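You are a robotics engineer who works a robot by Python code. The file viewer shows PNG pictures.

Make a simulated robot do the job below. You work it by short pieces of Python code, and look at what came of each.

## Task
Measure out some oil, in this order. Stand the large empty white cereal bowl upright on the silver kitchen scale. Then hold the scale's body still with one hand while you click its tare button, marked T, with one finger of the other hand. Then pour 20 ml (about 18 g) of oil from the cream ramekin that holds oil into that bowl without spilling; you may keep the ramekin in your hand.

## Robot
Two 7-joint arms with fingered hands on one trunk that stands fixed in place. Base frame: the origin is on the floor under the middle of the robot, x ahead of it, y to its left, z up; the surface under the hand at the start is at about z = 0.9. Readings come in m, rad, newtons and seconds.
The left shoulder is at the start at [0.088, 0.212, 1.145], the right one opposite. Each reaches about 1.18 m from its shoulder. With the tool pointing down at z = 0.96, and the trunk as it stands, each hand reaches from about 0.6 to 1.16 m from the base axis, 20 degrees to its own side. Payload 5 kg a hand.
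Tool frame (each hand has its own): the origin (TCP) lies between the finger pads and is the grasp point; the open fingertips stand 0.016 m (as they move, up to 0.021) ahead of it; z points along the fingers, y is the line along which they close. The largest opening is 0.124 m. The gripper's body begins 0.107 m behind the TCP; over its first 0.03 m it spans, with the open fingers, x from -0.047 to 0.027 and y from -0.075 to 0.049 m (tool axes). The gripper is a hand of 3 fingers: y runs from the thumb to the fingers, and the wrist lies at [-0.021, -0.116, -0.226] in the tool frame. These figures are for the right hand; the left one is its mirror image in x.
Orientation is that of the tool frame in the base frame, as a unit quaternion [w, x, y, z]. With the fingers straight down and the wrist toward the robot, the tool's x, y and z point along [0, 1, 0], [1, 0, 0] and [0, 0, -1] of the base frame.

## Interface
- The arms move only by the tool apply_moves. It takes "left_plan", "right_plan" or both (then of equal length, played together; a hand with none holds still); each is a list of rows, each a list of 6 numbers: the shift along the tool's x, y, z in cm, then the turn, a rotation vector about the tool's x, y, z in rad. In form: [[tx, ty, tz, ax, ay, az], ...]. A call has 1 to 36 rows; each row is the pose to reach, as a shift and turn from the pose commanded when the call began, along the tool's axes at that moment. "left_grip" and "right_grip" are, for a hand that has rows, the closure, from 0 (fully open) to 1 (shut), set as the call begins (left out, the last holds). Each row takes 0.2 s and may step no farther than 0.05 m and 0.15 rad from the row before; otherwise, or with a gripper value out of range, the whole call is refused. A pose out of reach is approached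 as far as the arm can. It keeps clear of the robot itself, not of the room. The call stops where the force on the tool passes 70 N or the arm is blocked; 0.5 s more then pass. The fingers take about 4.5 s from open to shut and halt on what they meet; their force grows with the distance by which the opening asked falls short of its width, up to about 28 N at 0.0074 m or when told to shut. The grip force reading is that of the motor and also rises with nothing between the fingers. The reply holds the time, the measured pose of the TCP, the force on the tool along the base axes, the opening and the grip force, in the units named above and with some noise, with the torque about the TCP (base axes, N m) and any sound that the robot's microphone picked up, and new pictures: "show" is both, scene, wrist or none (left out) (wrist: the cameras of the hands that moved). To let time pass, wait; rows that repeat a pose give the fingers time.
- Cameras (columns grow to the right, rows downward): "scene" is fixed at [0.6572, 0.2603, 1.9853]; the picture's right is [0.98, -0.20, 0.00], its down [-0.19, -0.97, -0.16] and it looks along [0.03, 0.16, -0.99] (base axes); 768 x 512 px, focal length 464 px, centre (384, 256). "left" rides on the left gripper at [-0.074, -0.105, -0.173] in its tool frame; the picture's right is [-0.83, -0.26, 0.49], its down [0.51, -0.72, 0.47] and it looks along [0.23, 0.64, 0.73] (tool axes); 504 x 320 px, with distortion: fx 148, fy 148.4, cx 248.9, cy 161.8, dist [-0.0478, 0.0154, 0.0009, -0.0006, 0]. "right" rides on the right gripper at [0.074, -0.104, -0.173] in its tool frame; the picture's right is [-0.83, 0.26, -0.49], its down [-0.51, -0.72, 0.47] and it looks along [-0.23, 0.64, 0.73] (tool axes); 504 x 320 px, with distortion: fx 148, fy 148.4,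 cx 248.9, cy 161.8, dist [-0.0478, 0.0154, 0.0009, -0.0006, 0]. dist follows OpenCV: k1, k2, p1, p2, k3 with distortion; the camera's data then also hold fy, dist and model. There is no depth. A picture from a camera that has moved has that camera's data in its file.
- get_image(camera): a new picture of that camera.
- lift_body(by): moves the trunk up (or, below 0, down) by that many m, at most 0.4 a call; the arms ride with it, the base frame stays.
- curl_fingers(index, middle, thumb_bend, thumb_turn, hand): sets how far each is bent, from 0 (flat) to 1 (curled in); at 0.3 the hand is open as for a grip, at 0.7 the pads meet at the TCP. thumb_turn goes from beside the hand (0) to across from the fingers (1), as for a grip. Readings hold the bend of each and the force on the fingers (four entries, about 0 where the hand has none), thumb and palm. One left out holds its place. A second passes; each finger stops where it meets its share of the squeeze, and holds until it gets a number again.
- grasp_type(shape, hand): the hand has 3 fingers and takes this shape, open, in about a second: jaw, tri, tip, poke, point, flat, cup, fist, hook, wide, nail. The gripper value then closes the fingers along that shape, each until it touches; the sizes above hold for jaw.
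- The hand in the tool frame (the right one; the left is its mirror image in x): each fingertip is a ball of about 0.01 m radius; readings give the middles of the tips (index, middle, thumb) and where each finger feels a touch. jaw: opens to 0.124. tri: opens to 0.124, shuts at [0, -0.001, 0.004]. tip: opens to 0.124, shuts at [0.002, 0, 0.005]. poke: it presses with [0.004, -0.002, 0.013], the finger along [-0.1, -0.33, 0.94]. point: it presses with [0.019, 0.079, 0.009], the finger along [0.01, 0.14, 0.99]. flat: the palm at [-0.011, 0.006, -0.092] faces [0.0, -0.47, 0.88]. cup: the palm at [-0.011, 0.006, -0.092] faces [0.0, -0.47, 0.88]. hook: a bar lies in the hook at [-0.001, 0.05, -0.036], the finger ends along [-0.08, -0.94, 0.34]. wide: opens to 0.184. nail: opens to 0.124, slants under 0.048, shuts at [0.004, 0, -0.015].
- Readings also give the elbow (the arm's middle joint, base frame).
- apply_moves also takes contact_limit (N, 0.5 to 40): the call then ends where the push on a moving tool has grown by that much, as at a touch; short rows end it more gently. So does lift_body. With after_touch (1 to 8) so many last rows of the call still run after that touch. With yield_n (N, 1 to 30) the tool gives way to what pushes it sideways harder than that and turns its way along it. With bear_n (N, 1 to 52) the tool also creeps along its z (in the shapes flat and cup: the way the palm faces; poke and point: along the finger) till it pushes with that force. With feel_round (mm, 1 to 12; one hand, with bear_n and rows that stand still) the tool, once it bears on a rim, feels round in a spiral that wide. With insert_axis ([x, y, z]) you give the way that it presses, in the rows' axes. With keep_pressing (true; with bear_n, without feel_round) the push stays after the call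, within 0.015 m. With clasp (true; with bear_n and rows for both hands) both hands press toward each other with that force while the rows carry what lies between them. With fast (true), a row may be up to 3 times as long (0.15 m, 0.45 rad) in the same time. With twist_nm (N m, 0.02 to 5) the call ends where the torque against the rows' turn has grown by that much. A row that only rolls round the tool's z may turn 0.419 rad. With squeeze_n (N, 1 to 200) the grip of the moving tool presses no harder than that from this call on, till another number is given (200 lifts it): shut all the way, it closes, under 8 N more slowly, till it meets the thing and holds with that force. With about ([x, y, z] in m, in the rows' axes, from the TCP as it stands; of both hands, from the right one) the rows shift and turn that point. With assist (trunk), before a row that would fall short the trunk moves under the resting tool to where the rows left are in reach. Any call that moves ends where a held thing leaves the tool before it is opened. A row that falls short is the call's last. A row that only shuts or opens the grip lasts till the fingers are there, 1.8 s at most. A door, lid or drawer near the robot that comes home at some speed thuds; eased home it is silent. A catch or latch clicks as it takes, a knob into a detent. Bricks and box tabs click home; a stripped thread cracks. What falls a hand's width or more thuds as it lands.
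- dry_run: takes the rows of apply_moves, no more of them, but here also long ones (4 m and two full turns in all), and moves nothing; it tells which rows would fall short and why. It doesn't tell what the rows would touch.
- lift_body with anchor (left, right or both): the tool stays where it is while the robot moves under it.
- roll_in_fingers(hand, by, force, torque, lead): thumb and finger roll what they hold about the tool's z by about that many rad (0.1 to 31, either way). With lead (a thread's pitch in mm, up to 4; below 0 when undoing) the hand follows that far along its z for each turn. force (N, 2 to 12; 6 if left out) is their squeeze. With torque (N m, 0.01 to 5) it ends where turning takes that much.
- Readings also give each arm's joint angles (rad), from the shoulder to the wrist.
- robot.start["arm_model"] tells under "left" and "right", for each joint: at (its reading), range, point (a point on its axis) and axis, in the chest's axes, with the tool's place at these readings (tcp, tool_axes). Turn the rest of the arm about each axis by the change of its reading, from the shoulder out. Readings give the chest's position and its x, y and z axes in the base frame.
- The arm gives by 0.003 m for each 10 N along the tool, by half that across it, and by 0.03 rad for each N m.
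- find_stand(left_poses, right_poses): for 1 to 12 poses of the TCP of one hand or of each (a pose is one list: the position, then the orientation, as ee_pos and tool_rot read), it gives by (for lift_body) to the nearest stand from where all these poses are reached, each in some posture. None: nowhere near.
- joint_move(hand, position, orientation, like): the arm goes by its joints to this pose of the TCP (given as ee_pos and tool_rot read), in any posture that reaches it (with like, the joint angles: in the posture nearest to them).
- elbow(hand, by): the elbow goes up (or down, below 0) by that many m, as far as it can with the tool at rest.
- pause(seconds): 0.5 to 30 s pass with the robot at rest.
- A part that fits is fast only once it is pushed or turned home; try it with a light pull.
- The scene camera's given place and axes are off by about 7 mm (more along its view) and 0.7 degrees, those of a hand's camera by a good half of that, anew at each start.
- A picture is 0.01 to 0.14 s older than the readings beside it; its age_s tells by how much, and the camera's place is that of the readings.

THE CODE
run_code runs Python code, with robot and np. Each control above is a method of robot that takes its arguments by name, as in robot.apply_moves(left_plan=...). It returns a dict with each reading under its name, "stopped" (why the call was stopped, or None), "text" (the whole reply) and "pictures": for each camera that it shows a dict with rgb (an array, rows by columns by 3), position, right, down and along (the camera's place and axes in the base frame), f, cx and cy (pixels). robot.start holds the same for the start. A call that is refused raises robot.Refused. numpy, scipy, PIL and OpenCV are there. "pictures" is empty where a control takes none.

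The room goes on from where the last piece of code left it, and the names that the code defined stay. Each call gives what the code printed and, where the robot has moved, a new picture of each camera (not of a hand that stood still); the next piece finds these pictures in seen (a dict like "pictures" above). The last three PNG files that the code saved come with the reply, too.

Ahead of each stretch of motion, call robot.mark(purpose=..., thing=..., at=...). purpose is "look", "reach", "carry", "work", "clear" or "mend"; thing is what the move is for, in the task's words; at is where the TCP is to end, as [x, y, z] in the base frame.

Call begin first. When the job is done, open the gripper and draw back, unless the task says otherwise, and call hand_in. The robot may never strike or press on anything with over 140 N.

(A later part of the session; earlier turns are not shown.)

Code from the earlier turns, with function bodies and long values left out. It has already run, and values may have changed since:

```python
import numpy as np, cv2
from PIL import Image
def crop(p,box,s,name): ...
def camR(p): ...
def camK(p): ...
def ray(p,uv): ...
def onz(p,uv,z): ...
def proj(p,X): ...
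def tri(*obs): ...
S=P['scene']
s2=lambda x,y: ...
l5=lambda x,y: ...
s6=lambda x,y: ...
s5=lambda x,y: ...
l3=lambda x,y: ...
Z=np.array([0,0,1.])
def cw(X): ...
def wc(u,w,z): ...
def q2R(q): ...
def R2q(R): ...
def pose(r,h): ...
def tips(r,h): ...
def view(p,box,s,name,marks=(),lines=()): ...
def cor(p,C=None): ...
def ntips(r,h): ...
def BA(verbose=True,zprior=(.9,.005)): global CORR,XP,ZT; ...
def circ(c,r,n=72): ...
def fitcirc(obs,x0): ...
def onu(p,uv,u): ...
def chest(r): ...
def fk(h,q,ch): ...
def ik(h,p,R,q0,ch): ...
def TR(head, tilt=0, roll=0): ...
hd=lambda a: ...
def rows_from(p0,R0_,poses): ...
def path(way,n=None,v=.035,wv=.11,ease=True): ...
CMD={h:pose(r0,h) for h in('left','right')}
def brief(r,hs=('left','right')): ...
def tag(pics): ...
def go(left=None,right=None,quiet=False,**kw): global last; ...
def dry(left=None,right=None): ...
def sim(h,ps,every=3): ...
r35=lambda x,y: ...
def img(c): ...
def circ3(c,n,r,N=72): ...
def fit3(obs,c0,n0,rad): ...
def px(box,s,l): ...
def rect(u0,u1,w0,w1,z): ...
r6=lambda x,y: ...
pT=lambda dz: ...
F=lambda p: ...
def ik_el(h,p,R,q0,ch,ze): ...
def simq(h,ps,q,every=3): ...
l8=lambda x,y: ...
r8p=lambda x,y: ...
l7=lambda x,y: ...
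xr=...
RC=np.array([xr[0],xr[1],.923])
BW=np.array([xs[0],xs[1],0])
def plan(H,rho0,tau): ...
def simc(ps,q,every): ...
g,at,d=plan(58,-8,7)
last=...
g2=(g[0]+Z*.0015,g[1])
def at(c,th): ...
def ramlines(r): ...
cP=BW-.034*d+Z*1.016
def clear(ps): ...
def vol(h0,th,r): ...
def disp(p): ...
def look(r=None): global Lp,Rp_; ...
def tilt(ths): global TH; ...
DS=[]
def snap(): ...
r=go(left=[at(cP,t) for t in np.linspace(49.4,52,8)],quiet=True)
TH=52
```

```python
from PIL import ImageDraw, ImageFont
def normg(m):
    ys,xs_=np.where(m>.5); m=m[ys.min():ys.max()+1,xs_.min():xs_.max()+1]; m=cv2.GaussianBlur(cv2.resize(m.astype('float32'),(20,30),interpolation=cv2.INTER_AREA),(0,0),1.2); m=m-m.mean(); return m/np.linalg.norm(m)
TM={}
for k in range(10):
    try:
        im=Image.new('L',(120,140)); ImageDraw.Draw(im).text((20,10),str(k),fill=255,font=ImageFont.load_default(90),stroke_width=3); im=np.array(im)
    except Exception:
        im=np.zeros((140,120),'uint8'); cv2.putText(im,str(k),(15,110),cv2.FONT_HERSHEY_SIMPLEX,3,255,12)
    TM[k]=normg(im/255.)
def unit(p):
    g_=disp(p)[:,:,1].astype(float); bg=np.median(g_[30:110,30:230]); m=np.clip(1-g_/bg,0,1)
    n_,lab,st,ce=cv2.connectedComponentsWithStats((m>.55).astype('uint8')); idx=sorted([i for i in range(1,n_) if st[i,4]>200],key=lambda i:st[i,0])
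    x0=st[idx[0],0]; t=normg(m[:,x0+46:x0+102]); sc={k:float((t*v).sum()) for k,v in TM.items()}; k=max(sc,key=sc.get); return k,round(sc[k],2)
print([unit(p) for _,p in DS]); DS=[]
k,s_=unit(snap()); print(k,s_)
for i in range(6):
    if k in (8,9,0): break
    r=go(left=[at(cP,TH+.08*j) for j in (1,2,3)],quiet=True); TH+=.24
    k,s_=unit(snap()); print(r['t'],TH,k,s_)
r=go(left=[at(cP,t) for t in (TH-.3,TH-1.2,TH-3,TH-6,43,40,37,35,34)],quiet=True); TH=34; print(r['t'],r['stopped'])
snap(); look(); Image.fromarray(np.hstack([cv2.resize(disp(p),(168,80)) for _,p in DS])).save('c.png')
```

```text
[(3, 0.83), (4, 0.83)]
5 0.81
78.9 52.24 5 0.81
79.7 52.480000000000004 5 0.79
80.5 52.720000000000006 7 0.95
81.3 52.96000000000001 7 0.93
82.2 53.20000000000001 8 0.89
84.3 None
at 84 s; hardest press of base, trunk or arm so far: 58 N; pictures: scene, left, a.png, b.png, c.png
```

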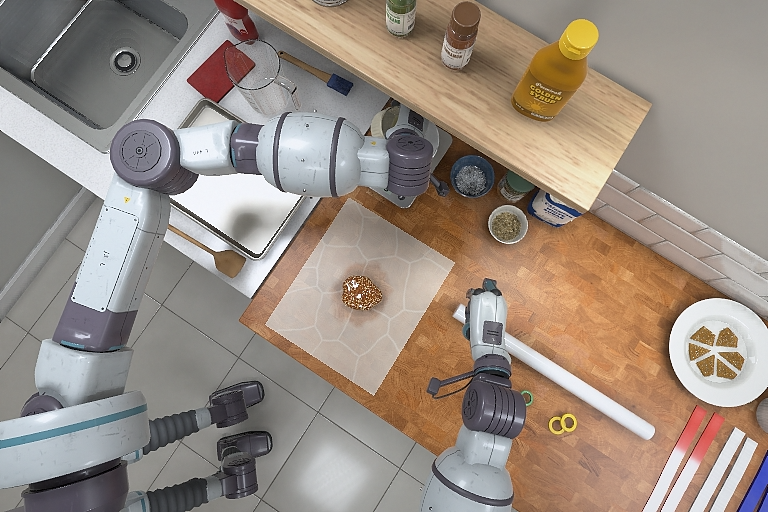

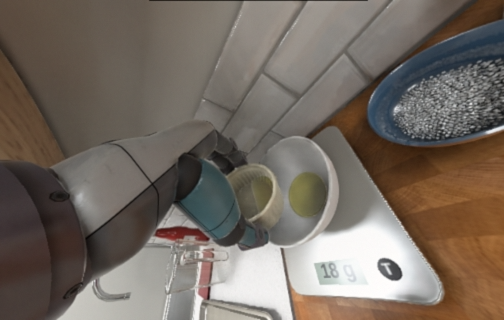

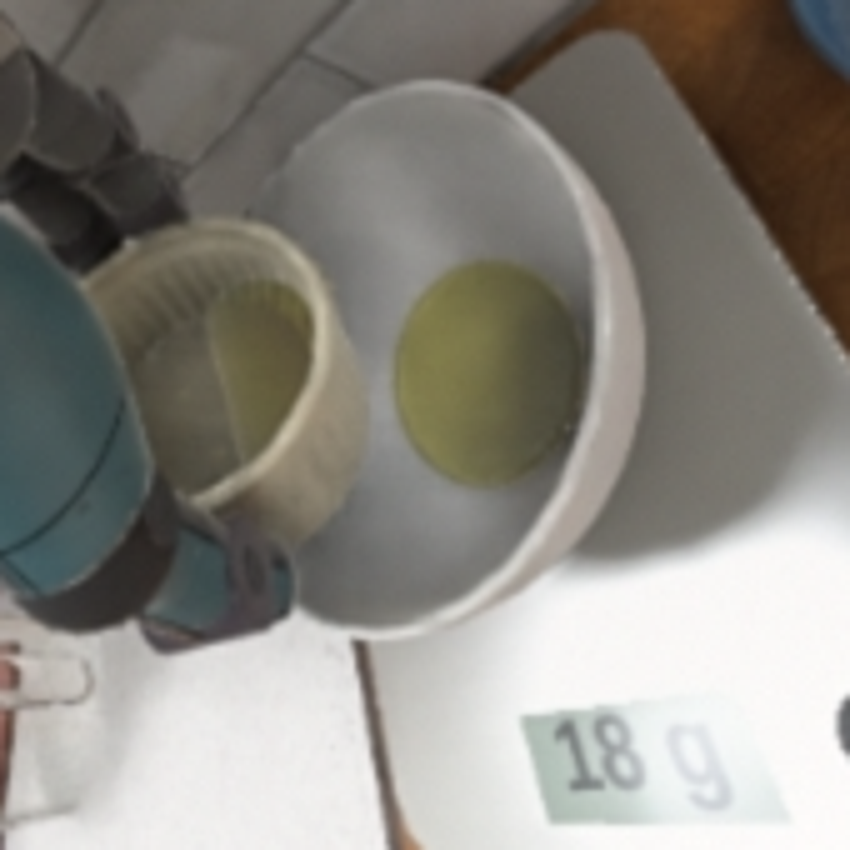

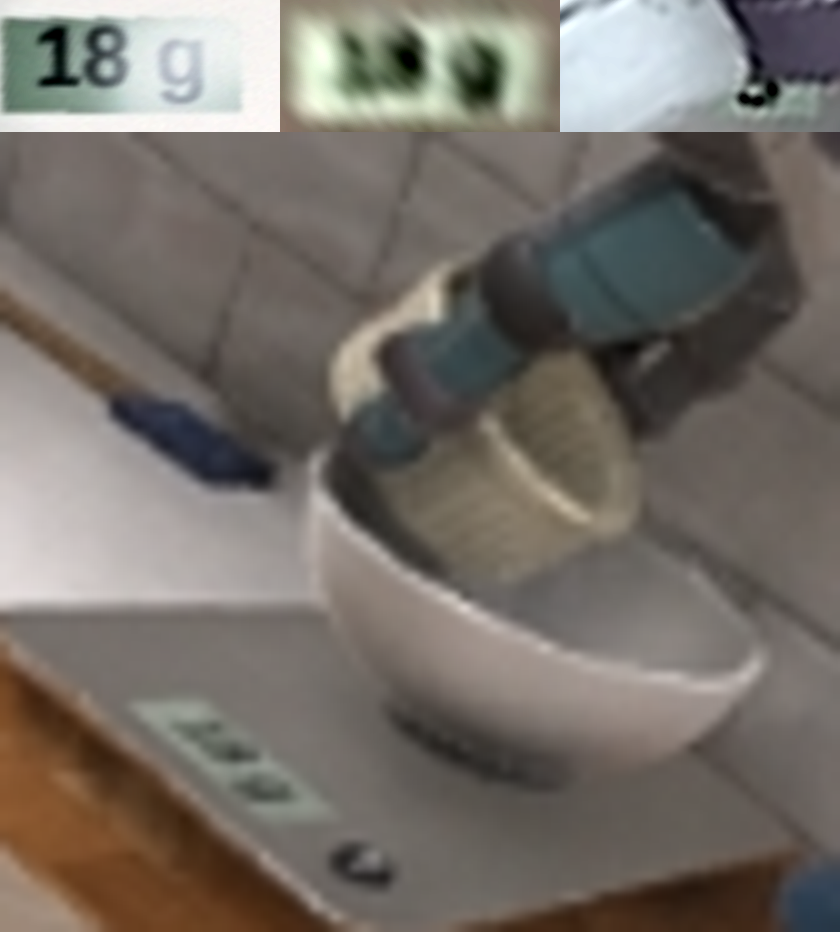

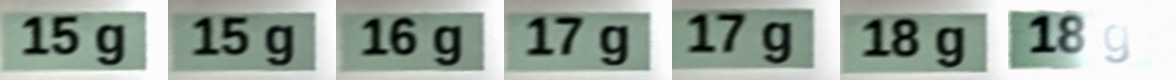

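```python
robot.mark(purpose='carry',thing='cream ramekin that holds oil',at=F(g2[0]))
ps=path([CMD['left'],at(cP-.004*d+Z*.002,25),at(BW-.088*d+Z*1.022,5),at(BW-.128*d+Z*1.021,0),at(RC+Z*.088+.015*d,0),(g2[0]+Z*.055,g2[1]),(g2[0]+Z*.008,g2[1])],26)
print(clear(ps)); simc(ps,np.array(last['left_joint angles']),9)
assert clear(ps)[0]>.008
r=go(left=ps)
if not r['stopped']:
    r17=go(left=[(g2[0]+Z*z,g2[1]) for z in (.0055,.0035,.002,.001,0,-.0008,-.0016)],contact_limit=2,show='wrist')
    view(cor(r17['pictures']['left']),(200,60,504,280),4,'a.png',[],[circ(xr[:3],xr[3])])
```

```text
(np.float64(0.012), np.float64(0.016))
   8 [-0.72  1.87  1.42  1.59  0.87 -1.59  1.2 ] 0.0 elbow [ 0.648 -0.283  1.186] wrist [0.88  0.09  1.237] shelf min 0.093
   17 [-0.71  1.52  1.46  1.83  0.92 -1.36  1.29] 0.0 elbow [ 0.56  -0.418  1.143] wrist [ 0.827 -0.073  1.22 ] shelf min 0.093
   25 [-0.78  1.48  1.38  1.85  0.85 -1.24  1.38] 0.0 elbow [ 0.548 -0.43   1.136] wrist [ 0.825 -0.085  1.145] shelf min 0.093
left err uwz [-0.     -0.0013 -0.0019] [-0.0019  0.004   0.0029]
t 90.2 stopped None
left uwz [ 0.9752 -0.0688  0.9383] {'ee_pos': [0.6409, 0.7382, 0.9383], 'tool_rot': [0.082, 0.269, 0.959, 0.038], 'force': [0.4, -0.3, -1.9], 'ft_torque': [0.03, 0.01, 0.0], 'gripper_width': 0.0797, 'grasp_force': 14.3, 'shape': 'jaw', 'bend': [0.45, 0.46, 0.43, 0.99], 'finger forces': [9.3, 4.6, 0.0, 0.1, 13.4, 0.0], 'fingertips': [[-0.0091, 0.0493, 0.0048], [0.0152, 0.0474, 0.0051], [0.0004, -0.0522, 0.0037]], 'touch': [[-0.0074, 0.0426, 0.0036], [0.0128, 0.0399, 0.0042], [-0.0012, -0.0455, 0.004]], 'joint angles': [-0.763, 1.484, 1.353, 1.845, 0.85, -1.236, 1.377], 'elbow': [0.0826, 0.691, 1.1342]}
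{"left joints allow a turn about the tool's z of": [3.84, -1.92], 'trunk travel left (down, up)': [-0.337, 0.226], 'chest position': [0.0714, -0.0001, 1.1563], 'chest axes': [[0.837, -0.0001, -0.5472], [0.0, 1.0, -0.0002], [0.5472, 0.0001, 0.837]], 'hardest press of base, trunk or arm so far': '58 N', 'stops so far': 1}
left err uwz [ 0.0001  0.0002 -0.0014] [-0.0025  0.0021  0.0028]
t 92.5 stopped stopped in row 7 (left hand): the force on the tool changed by as much as was asked; the commanded pose now lies on the row's line, as far along as the tool got
left uwz [ 0.9753 -0.0672  0.9292] {'ee_pos': [0.6421, 0.7372, 0.9292], 'tool_rot': [0.083, 0.269, 0.959, 0.038], 'force': [0.5, 0.0, -1.5], 'ft_torque': [0.02, 0.02, 0.0], 'gripper_width': 0.0797, 'grasp_force': 14.1, 'shape': 'jaw', 'bend': [0.45, 0.46, 0.43, 0.99], 'finger forces': [9.3, 4.9, 0.0, 0.1, 13.6, 0.0], 'fingertips': [[-0.0091, 0.0493, 0.0048], [0.0152, 0.0474, 0.0051], [0.0004, -0.0522, 0.0037]], 'touch': [[-0.0074, 0.0422, 0.0038], [0.0133, 0.0396, 0.0039], [-0.0021, -0.0446, 0.0055]], 'joint angles': [-0.764, 1.485, 1.339, 1.845, 0.841, -1.223, 1.391], 'elbow': [0.0851, 0.6908, 1.1349]}
{"left joints allow a turn about the tool's z of": [3.84, -1.92], 'trunk travel left (down, up)': [-0.338, 0.226], 'chest position': [0.0713, -0.0001, 1.1563], 'chest axes': [[0.8371, -0.0001, -0.5471], [0.0, 1.0, -0.0001], [0.5471, 0.0001, 0.8371]], 'hardest press of base, trunk or arm so far': '58 N', 'stops so far': 1, 'stopped in row 7 (left hand)': "the force on the tool changed by as much as was asked; the commanded pose now lies on the row's line, as far along as the tool got"}
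at 92 s; hardest press of base, trunk or arm so far: 58 N; pictures: scene, left, a.png
```

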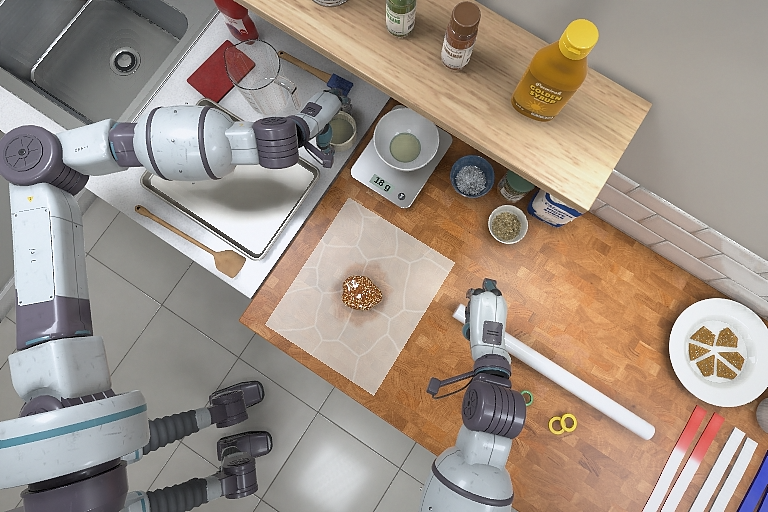

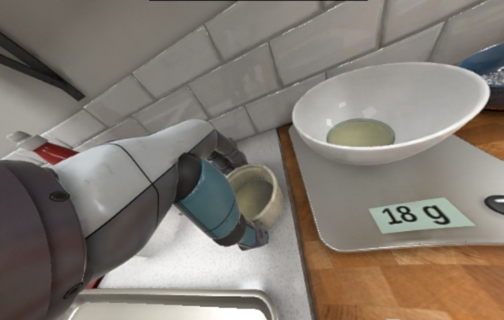

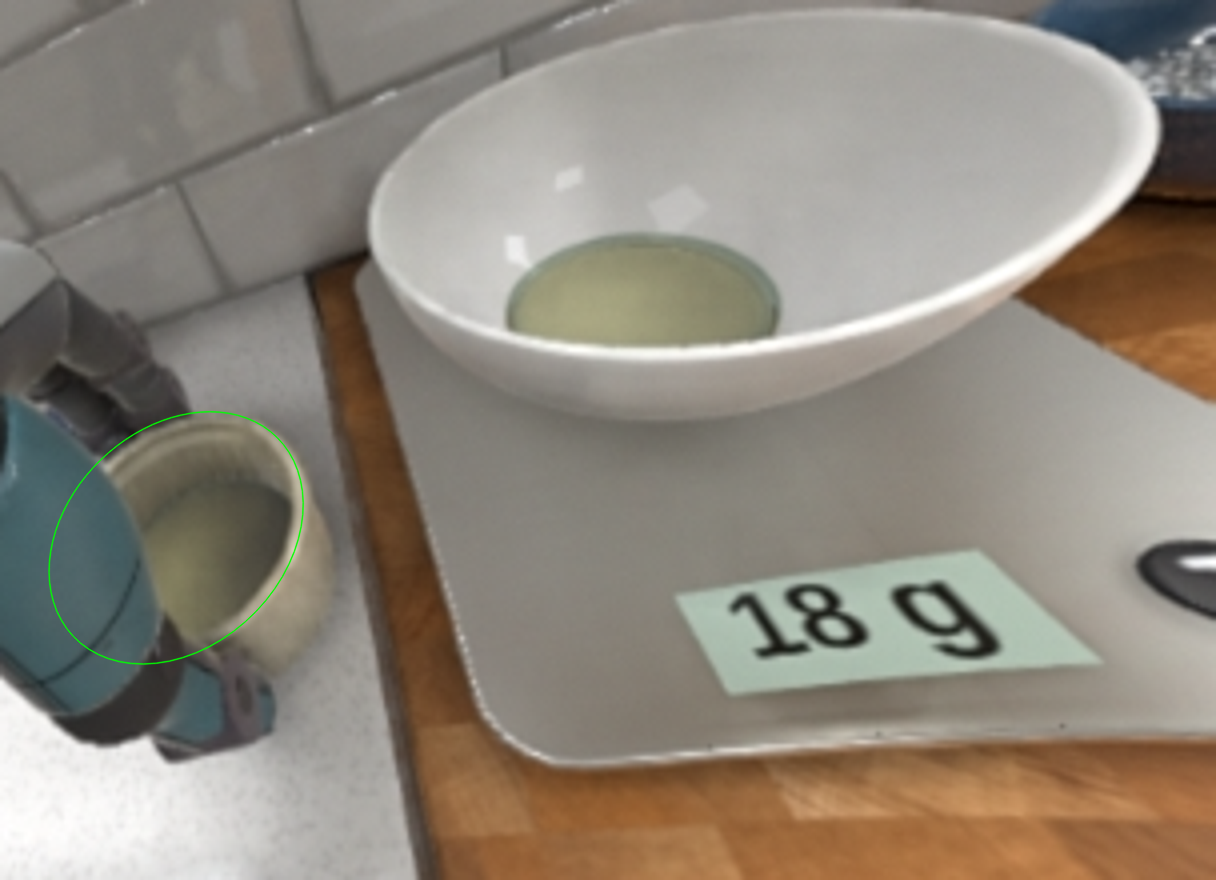

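```python
p,R=CMD['left']; end=(wc(.86,-.075,1.07),R)
ps=path([(p,R),(p+Z*.055,R),(p+wc(-.03,0,.095),R),end],11); simc(ps,np.array(last['left_joint angles']),4)
robot.mark(purpose='clear',thing='cream ramekin that holds oil',at=F(end[0]))
r=go(left=[(p,R)],left_grip=.08,squeeze_n=200,quiet=True); print(r['left_gripper_width'],r['left_finger forces'])
if r['left_gripper_width']>.105:
    r18=go(left=ps,left_grip=0,show='both'); P18=r18['pictures']
    view(cor(P18['scene']),(280,70,480,230),6,'a.png')
    view(cor(P18['left']),(210,100,420,260),5,'b.png')
    Image.fromarray(((P18['scene']['rgb'].astype(int)+S['rgb'])//2).astype('uint8')).resize((1536,1024),Image.BICUBIC).save('c.png')
```

```text
3 [-0.7   1.49  1.41  1.84  0.9  -1.33  1.31] 0.0 elbow [ 0.55  -0.427  1.139] wrist [ 0.824 -0.084  1.198] shelf min 0.164
   7 [-0.63  1.42  1.51  2.02  0.95 -1.53  1.3 ] 0.0 elbow [ 0.528 -0.448  1.131] wrist [ 0.75  -0.087  1.261] shelf min 0.164
   10 [-0.61  1.38  1.55  2.12  0.97 -1.6   1.31] 0.0 elbow [ 0.514 -0.459  1.125] wrist [ 0.711 -0.092  1.275] shelf min 0.164
0.114 [0.1, 0.0, 0.0, 0.0, 0.1, 0.0]
left err uwz [-0.0025 -0.0014  0.0008] [ 0.0038 -0.0011  0.0003]
t 96.7 stopped None
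left uwz [ 0.8575 -0.0764  1.0708] {'ee_pos': [0.5523, 0.6604, 1.0708], 'tool_rot': [0.083, 0.269, 0.959, 0.04], 'force': [-0.7, -1.0, -0.2], 'ft_torque': [-0.01, 0.02, 0.04], 'gripper_width': 0.1228, 'grasp_force': 0.0, 'shape': 'jaw', 'bend': [0.31, 0.3, 0.3, 0.97], 'finger forces': [0.1, 0.1, 0.0, 0.1, 0.1, 0.1], 'fingertips': [[-0.0098, 0.0694, 0.0036], [0.0157, 0.0716, 0.0046], [-0.0003, -0.0719, 0.0021]], 'joint angles': [-0.606, 1.381, 1.545, 2.121, 0.969, -1.604, 1.312], 'elbow': [0.0369, 0.6916, 1.1257]}
{"left joints allow a turn about the tool's z of": [3.142, -0.524], 'trunk travel left (down, up)': [-0.338, 0.226], 'chest position': [0.071, -0.0003, 1.1562], 'chest axes': [[0.8371, 0.0, -0.5471], [0.0, 1.0, 0.0], [0.5471, 0.0, 0.8371]], 'hardest press of base, trunk or arm so far': '58 N', 'stops so far': 1}
at 97 s; hardest press of base, trunk or arm so far: 58 N; pictures: scene, left, a.png, b.png, c.png
```

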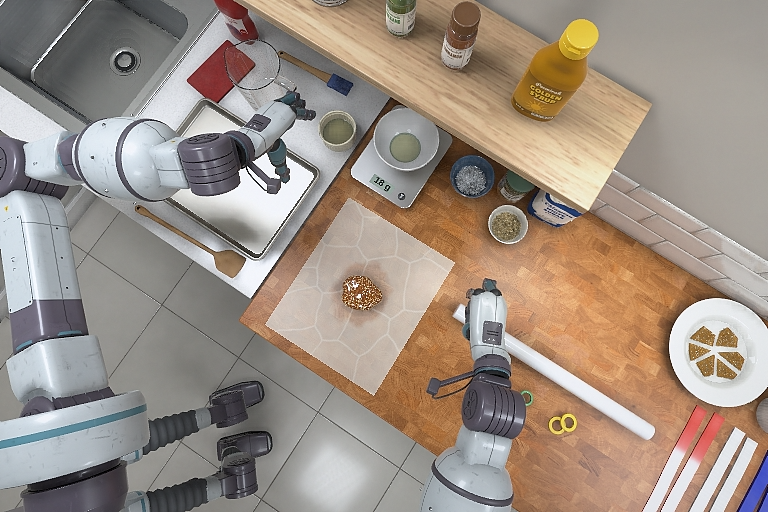

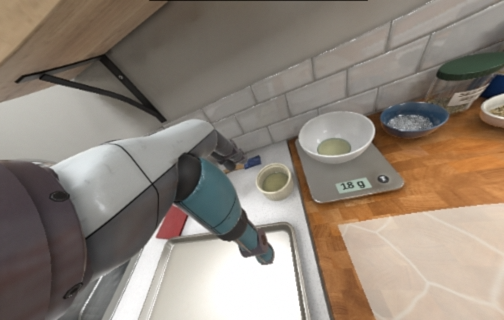

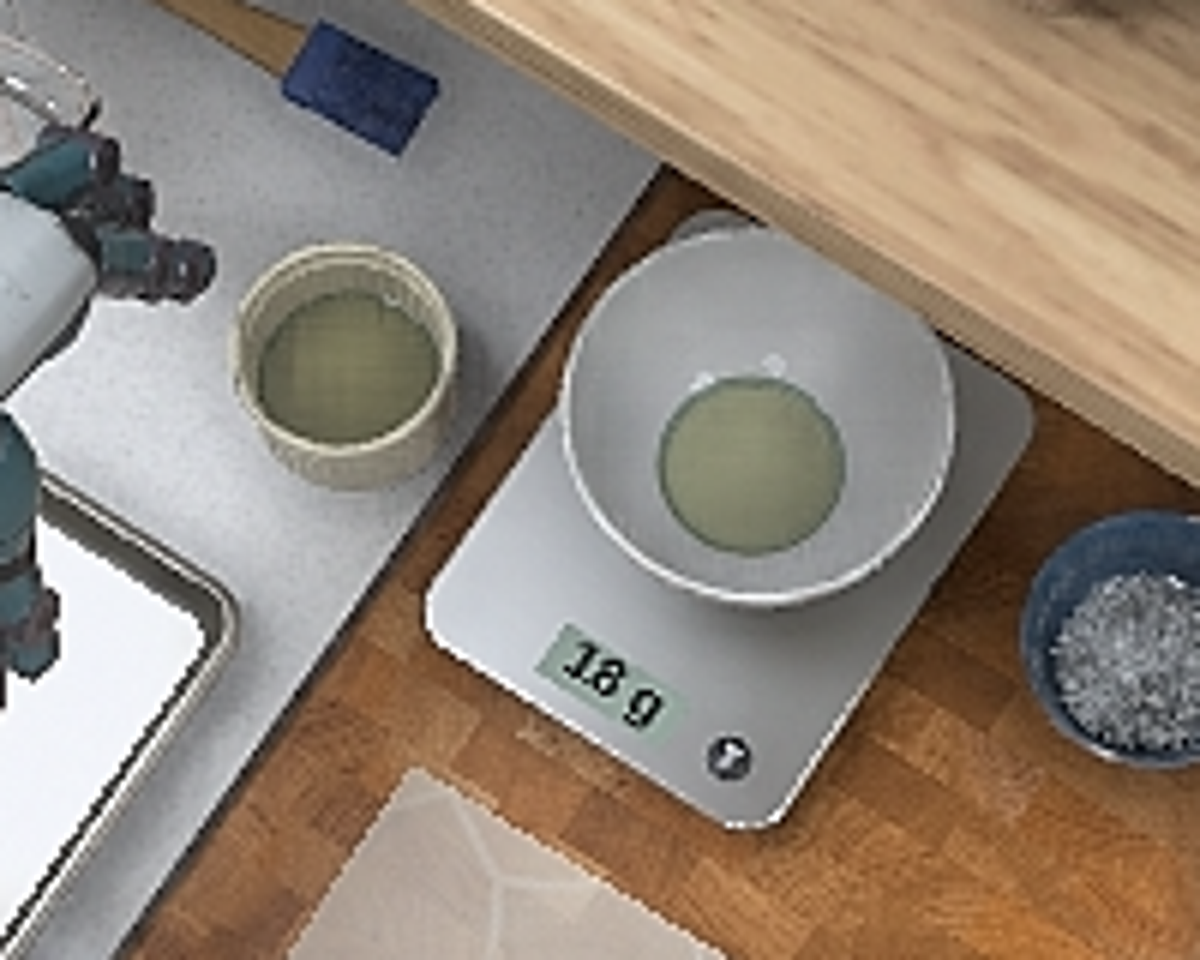

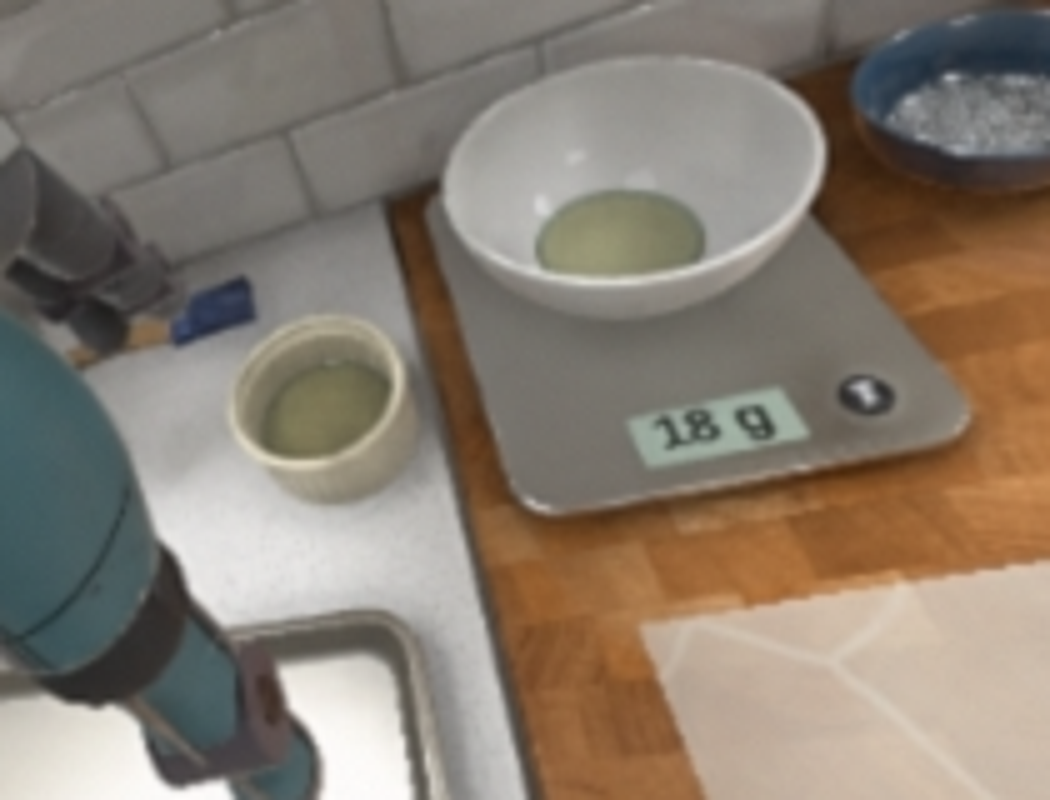

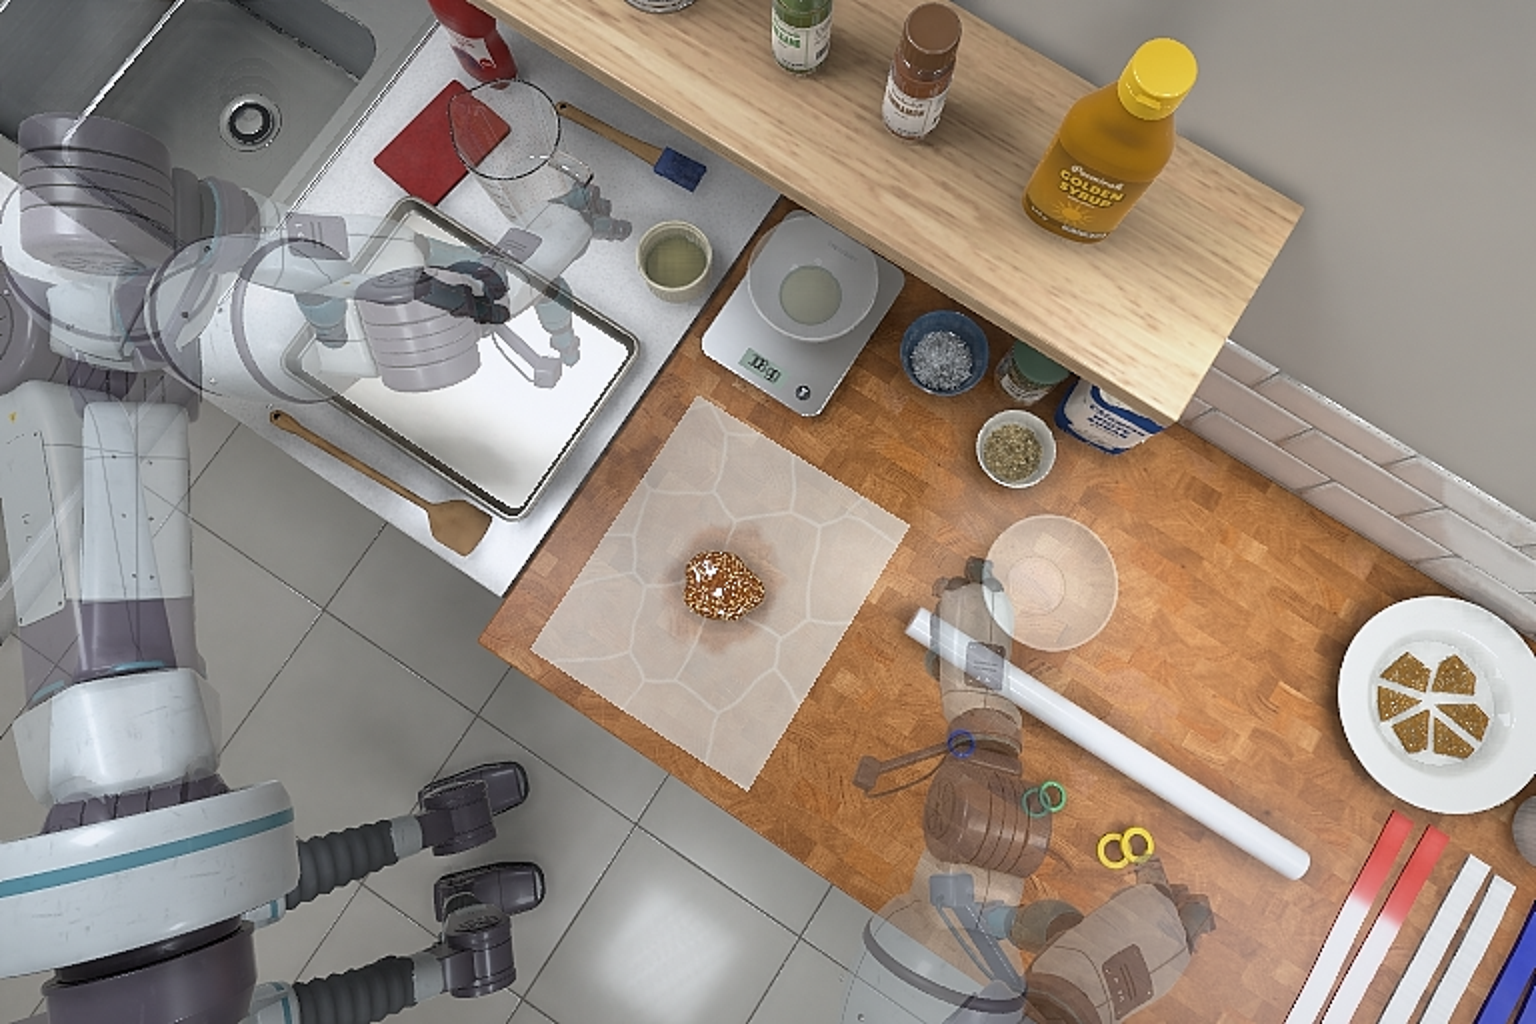

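```python
robot.mark(purpose='clear',thing='right hand',at=F(CMD['right'][0]))
r=robot.grasp_type(shape='jaw',hand='right'); print(r['right_gripper_width'],r['right_finger forces'],r['stopped'])
view(cor(img('left')),(210,100,420,260),4,'a.png')
```

```text
0.114 [0.0, 0.1, 0.0, 0.0, 0.1, 0.0] None
at 98 s; hardest press of base, trunk or arm so far: 58 N; pictures: scene, right, a.png
```

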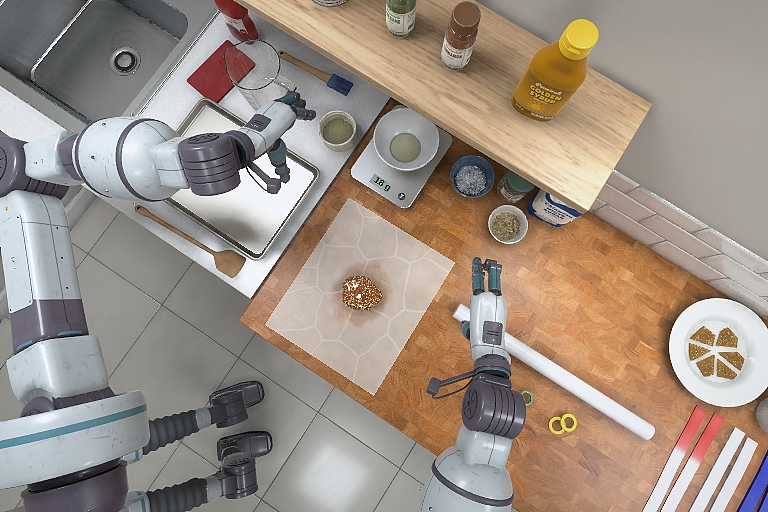

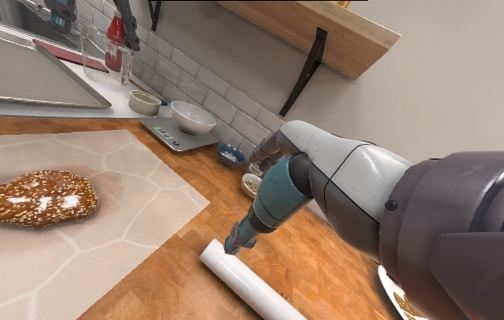

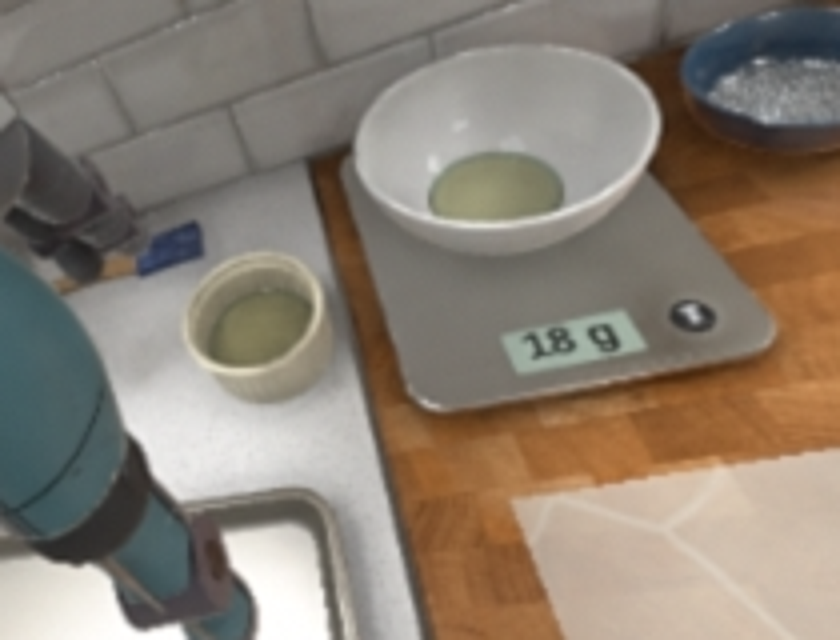

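Request:
hand_in()

```text
Handed in.
```

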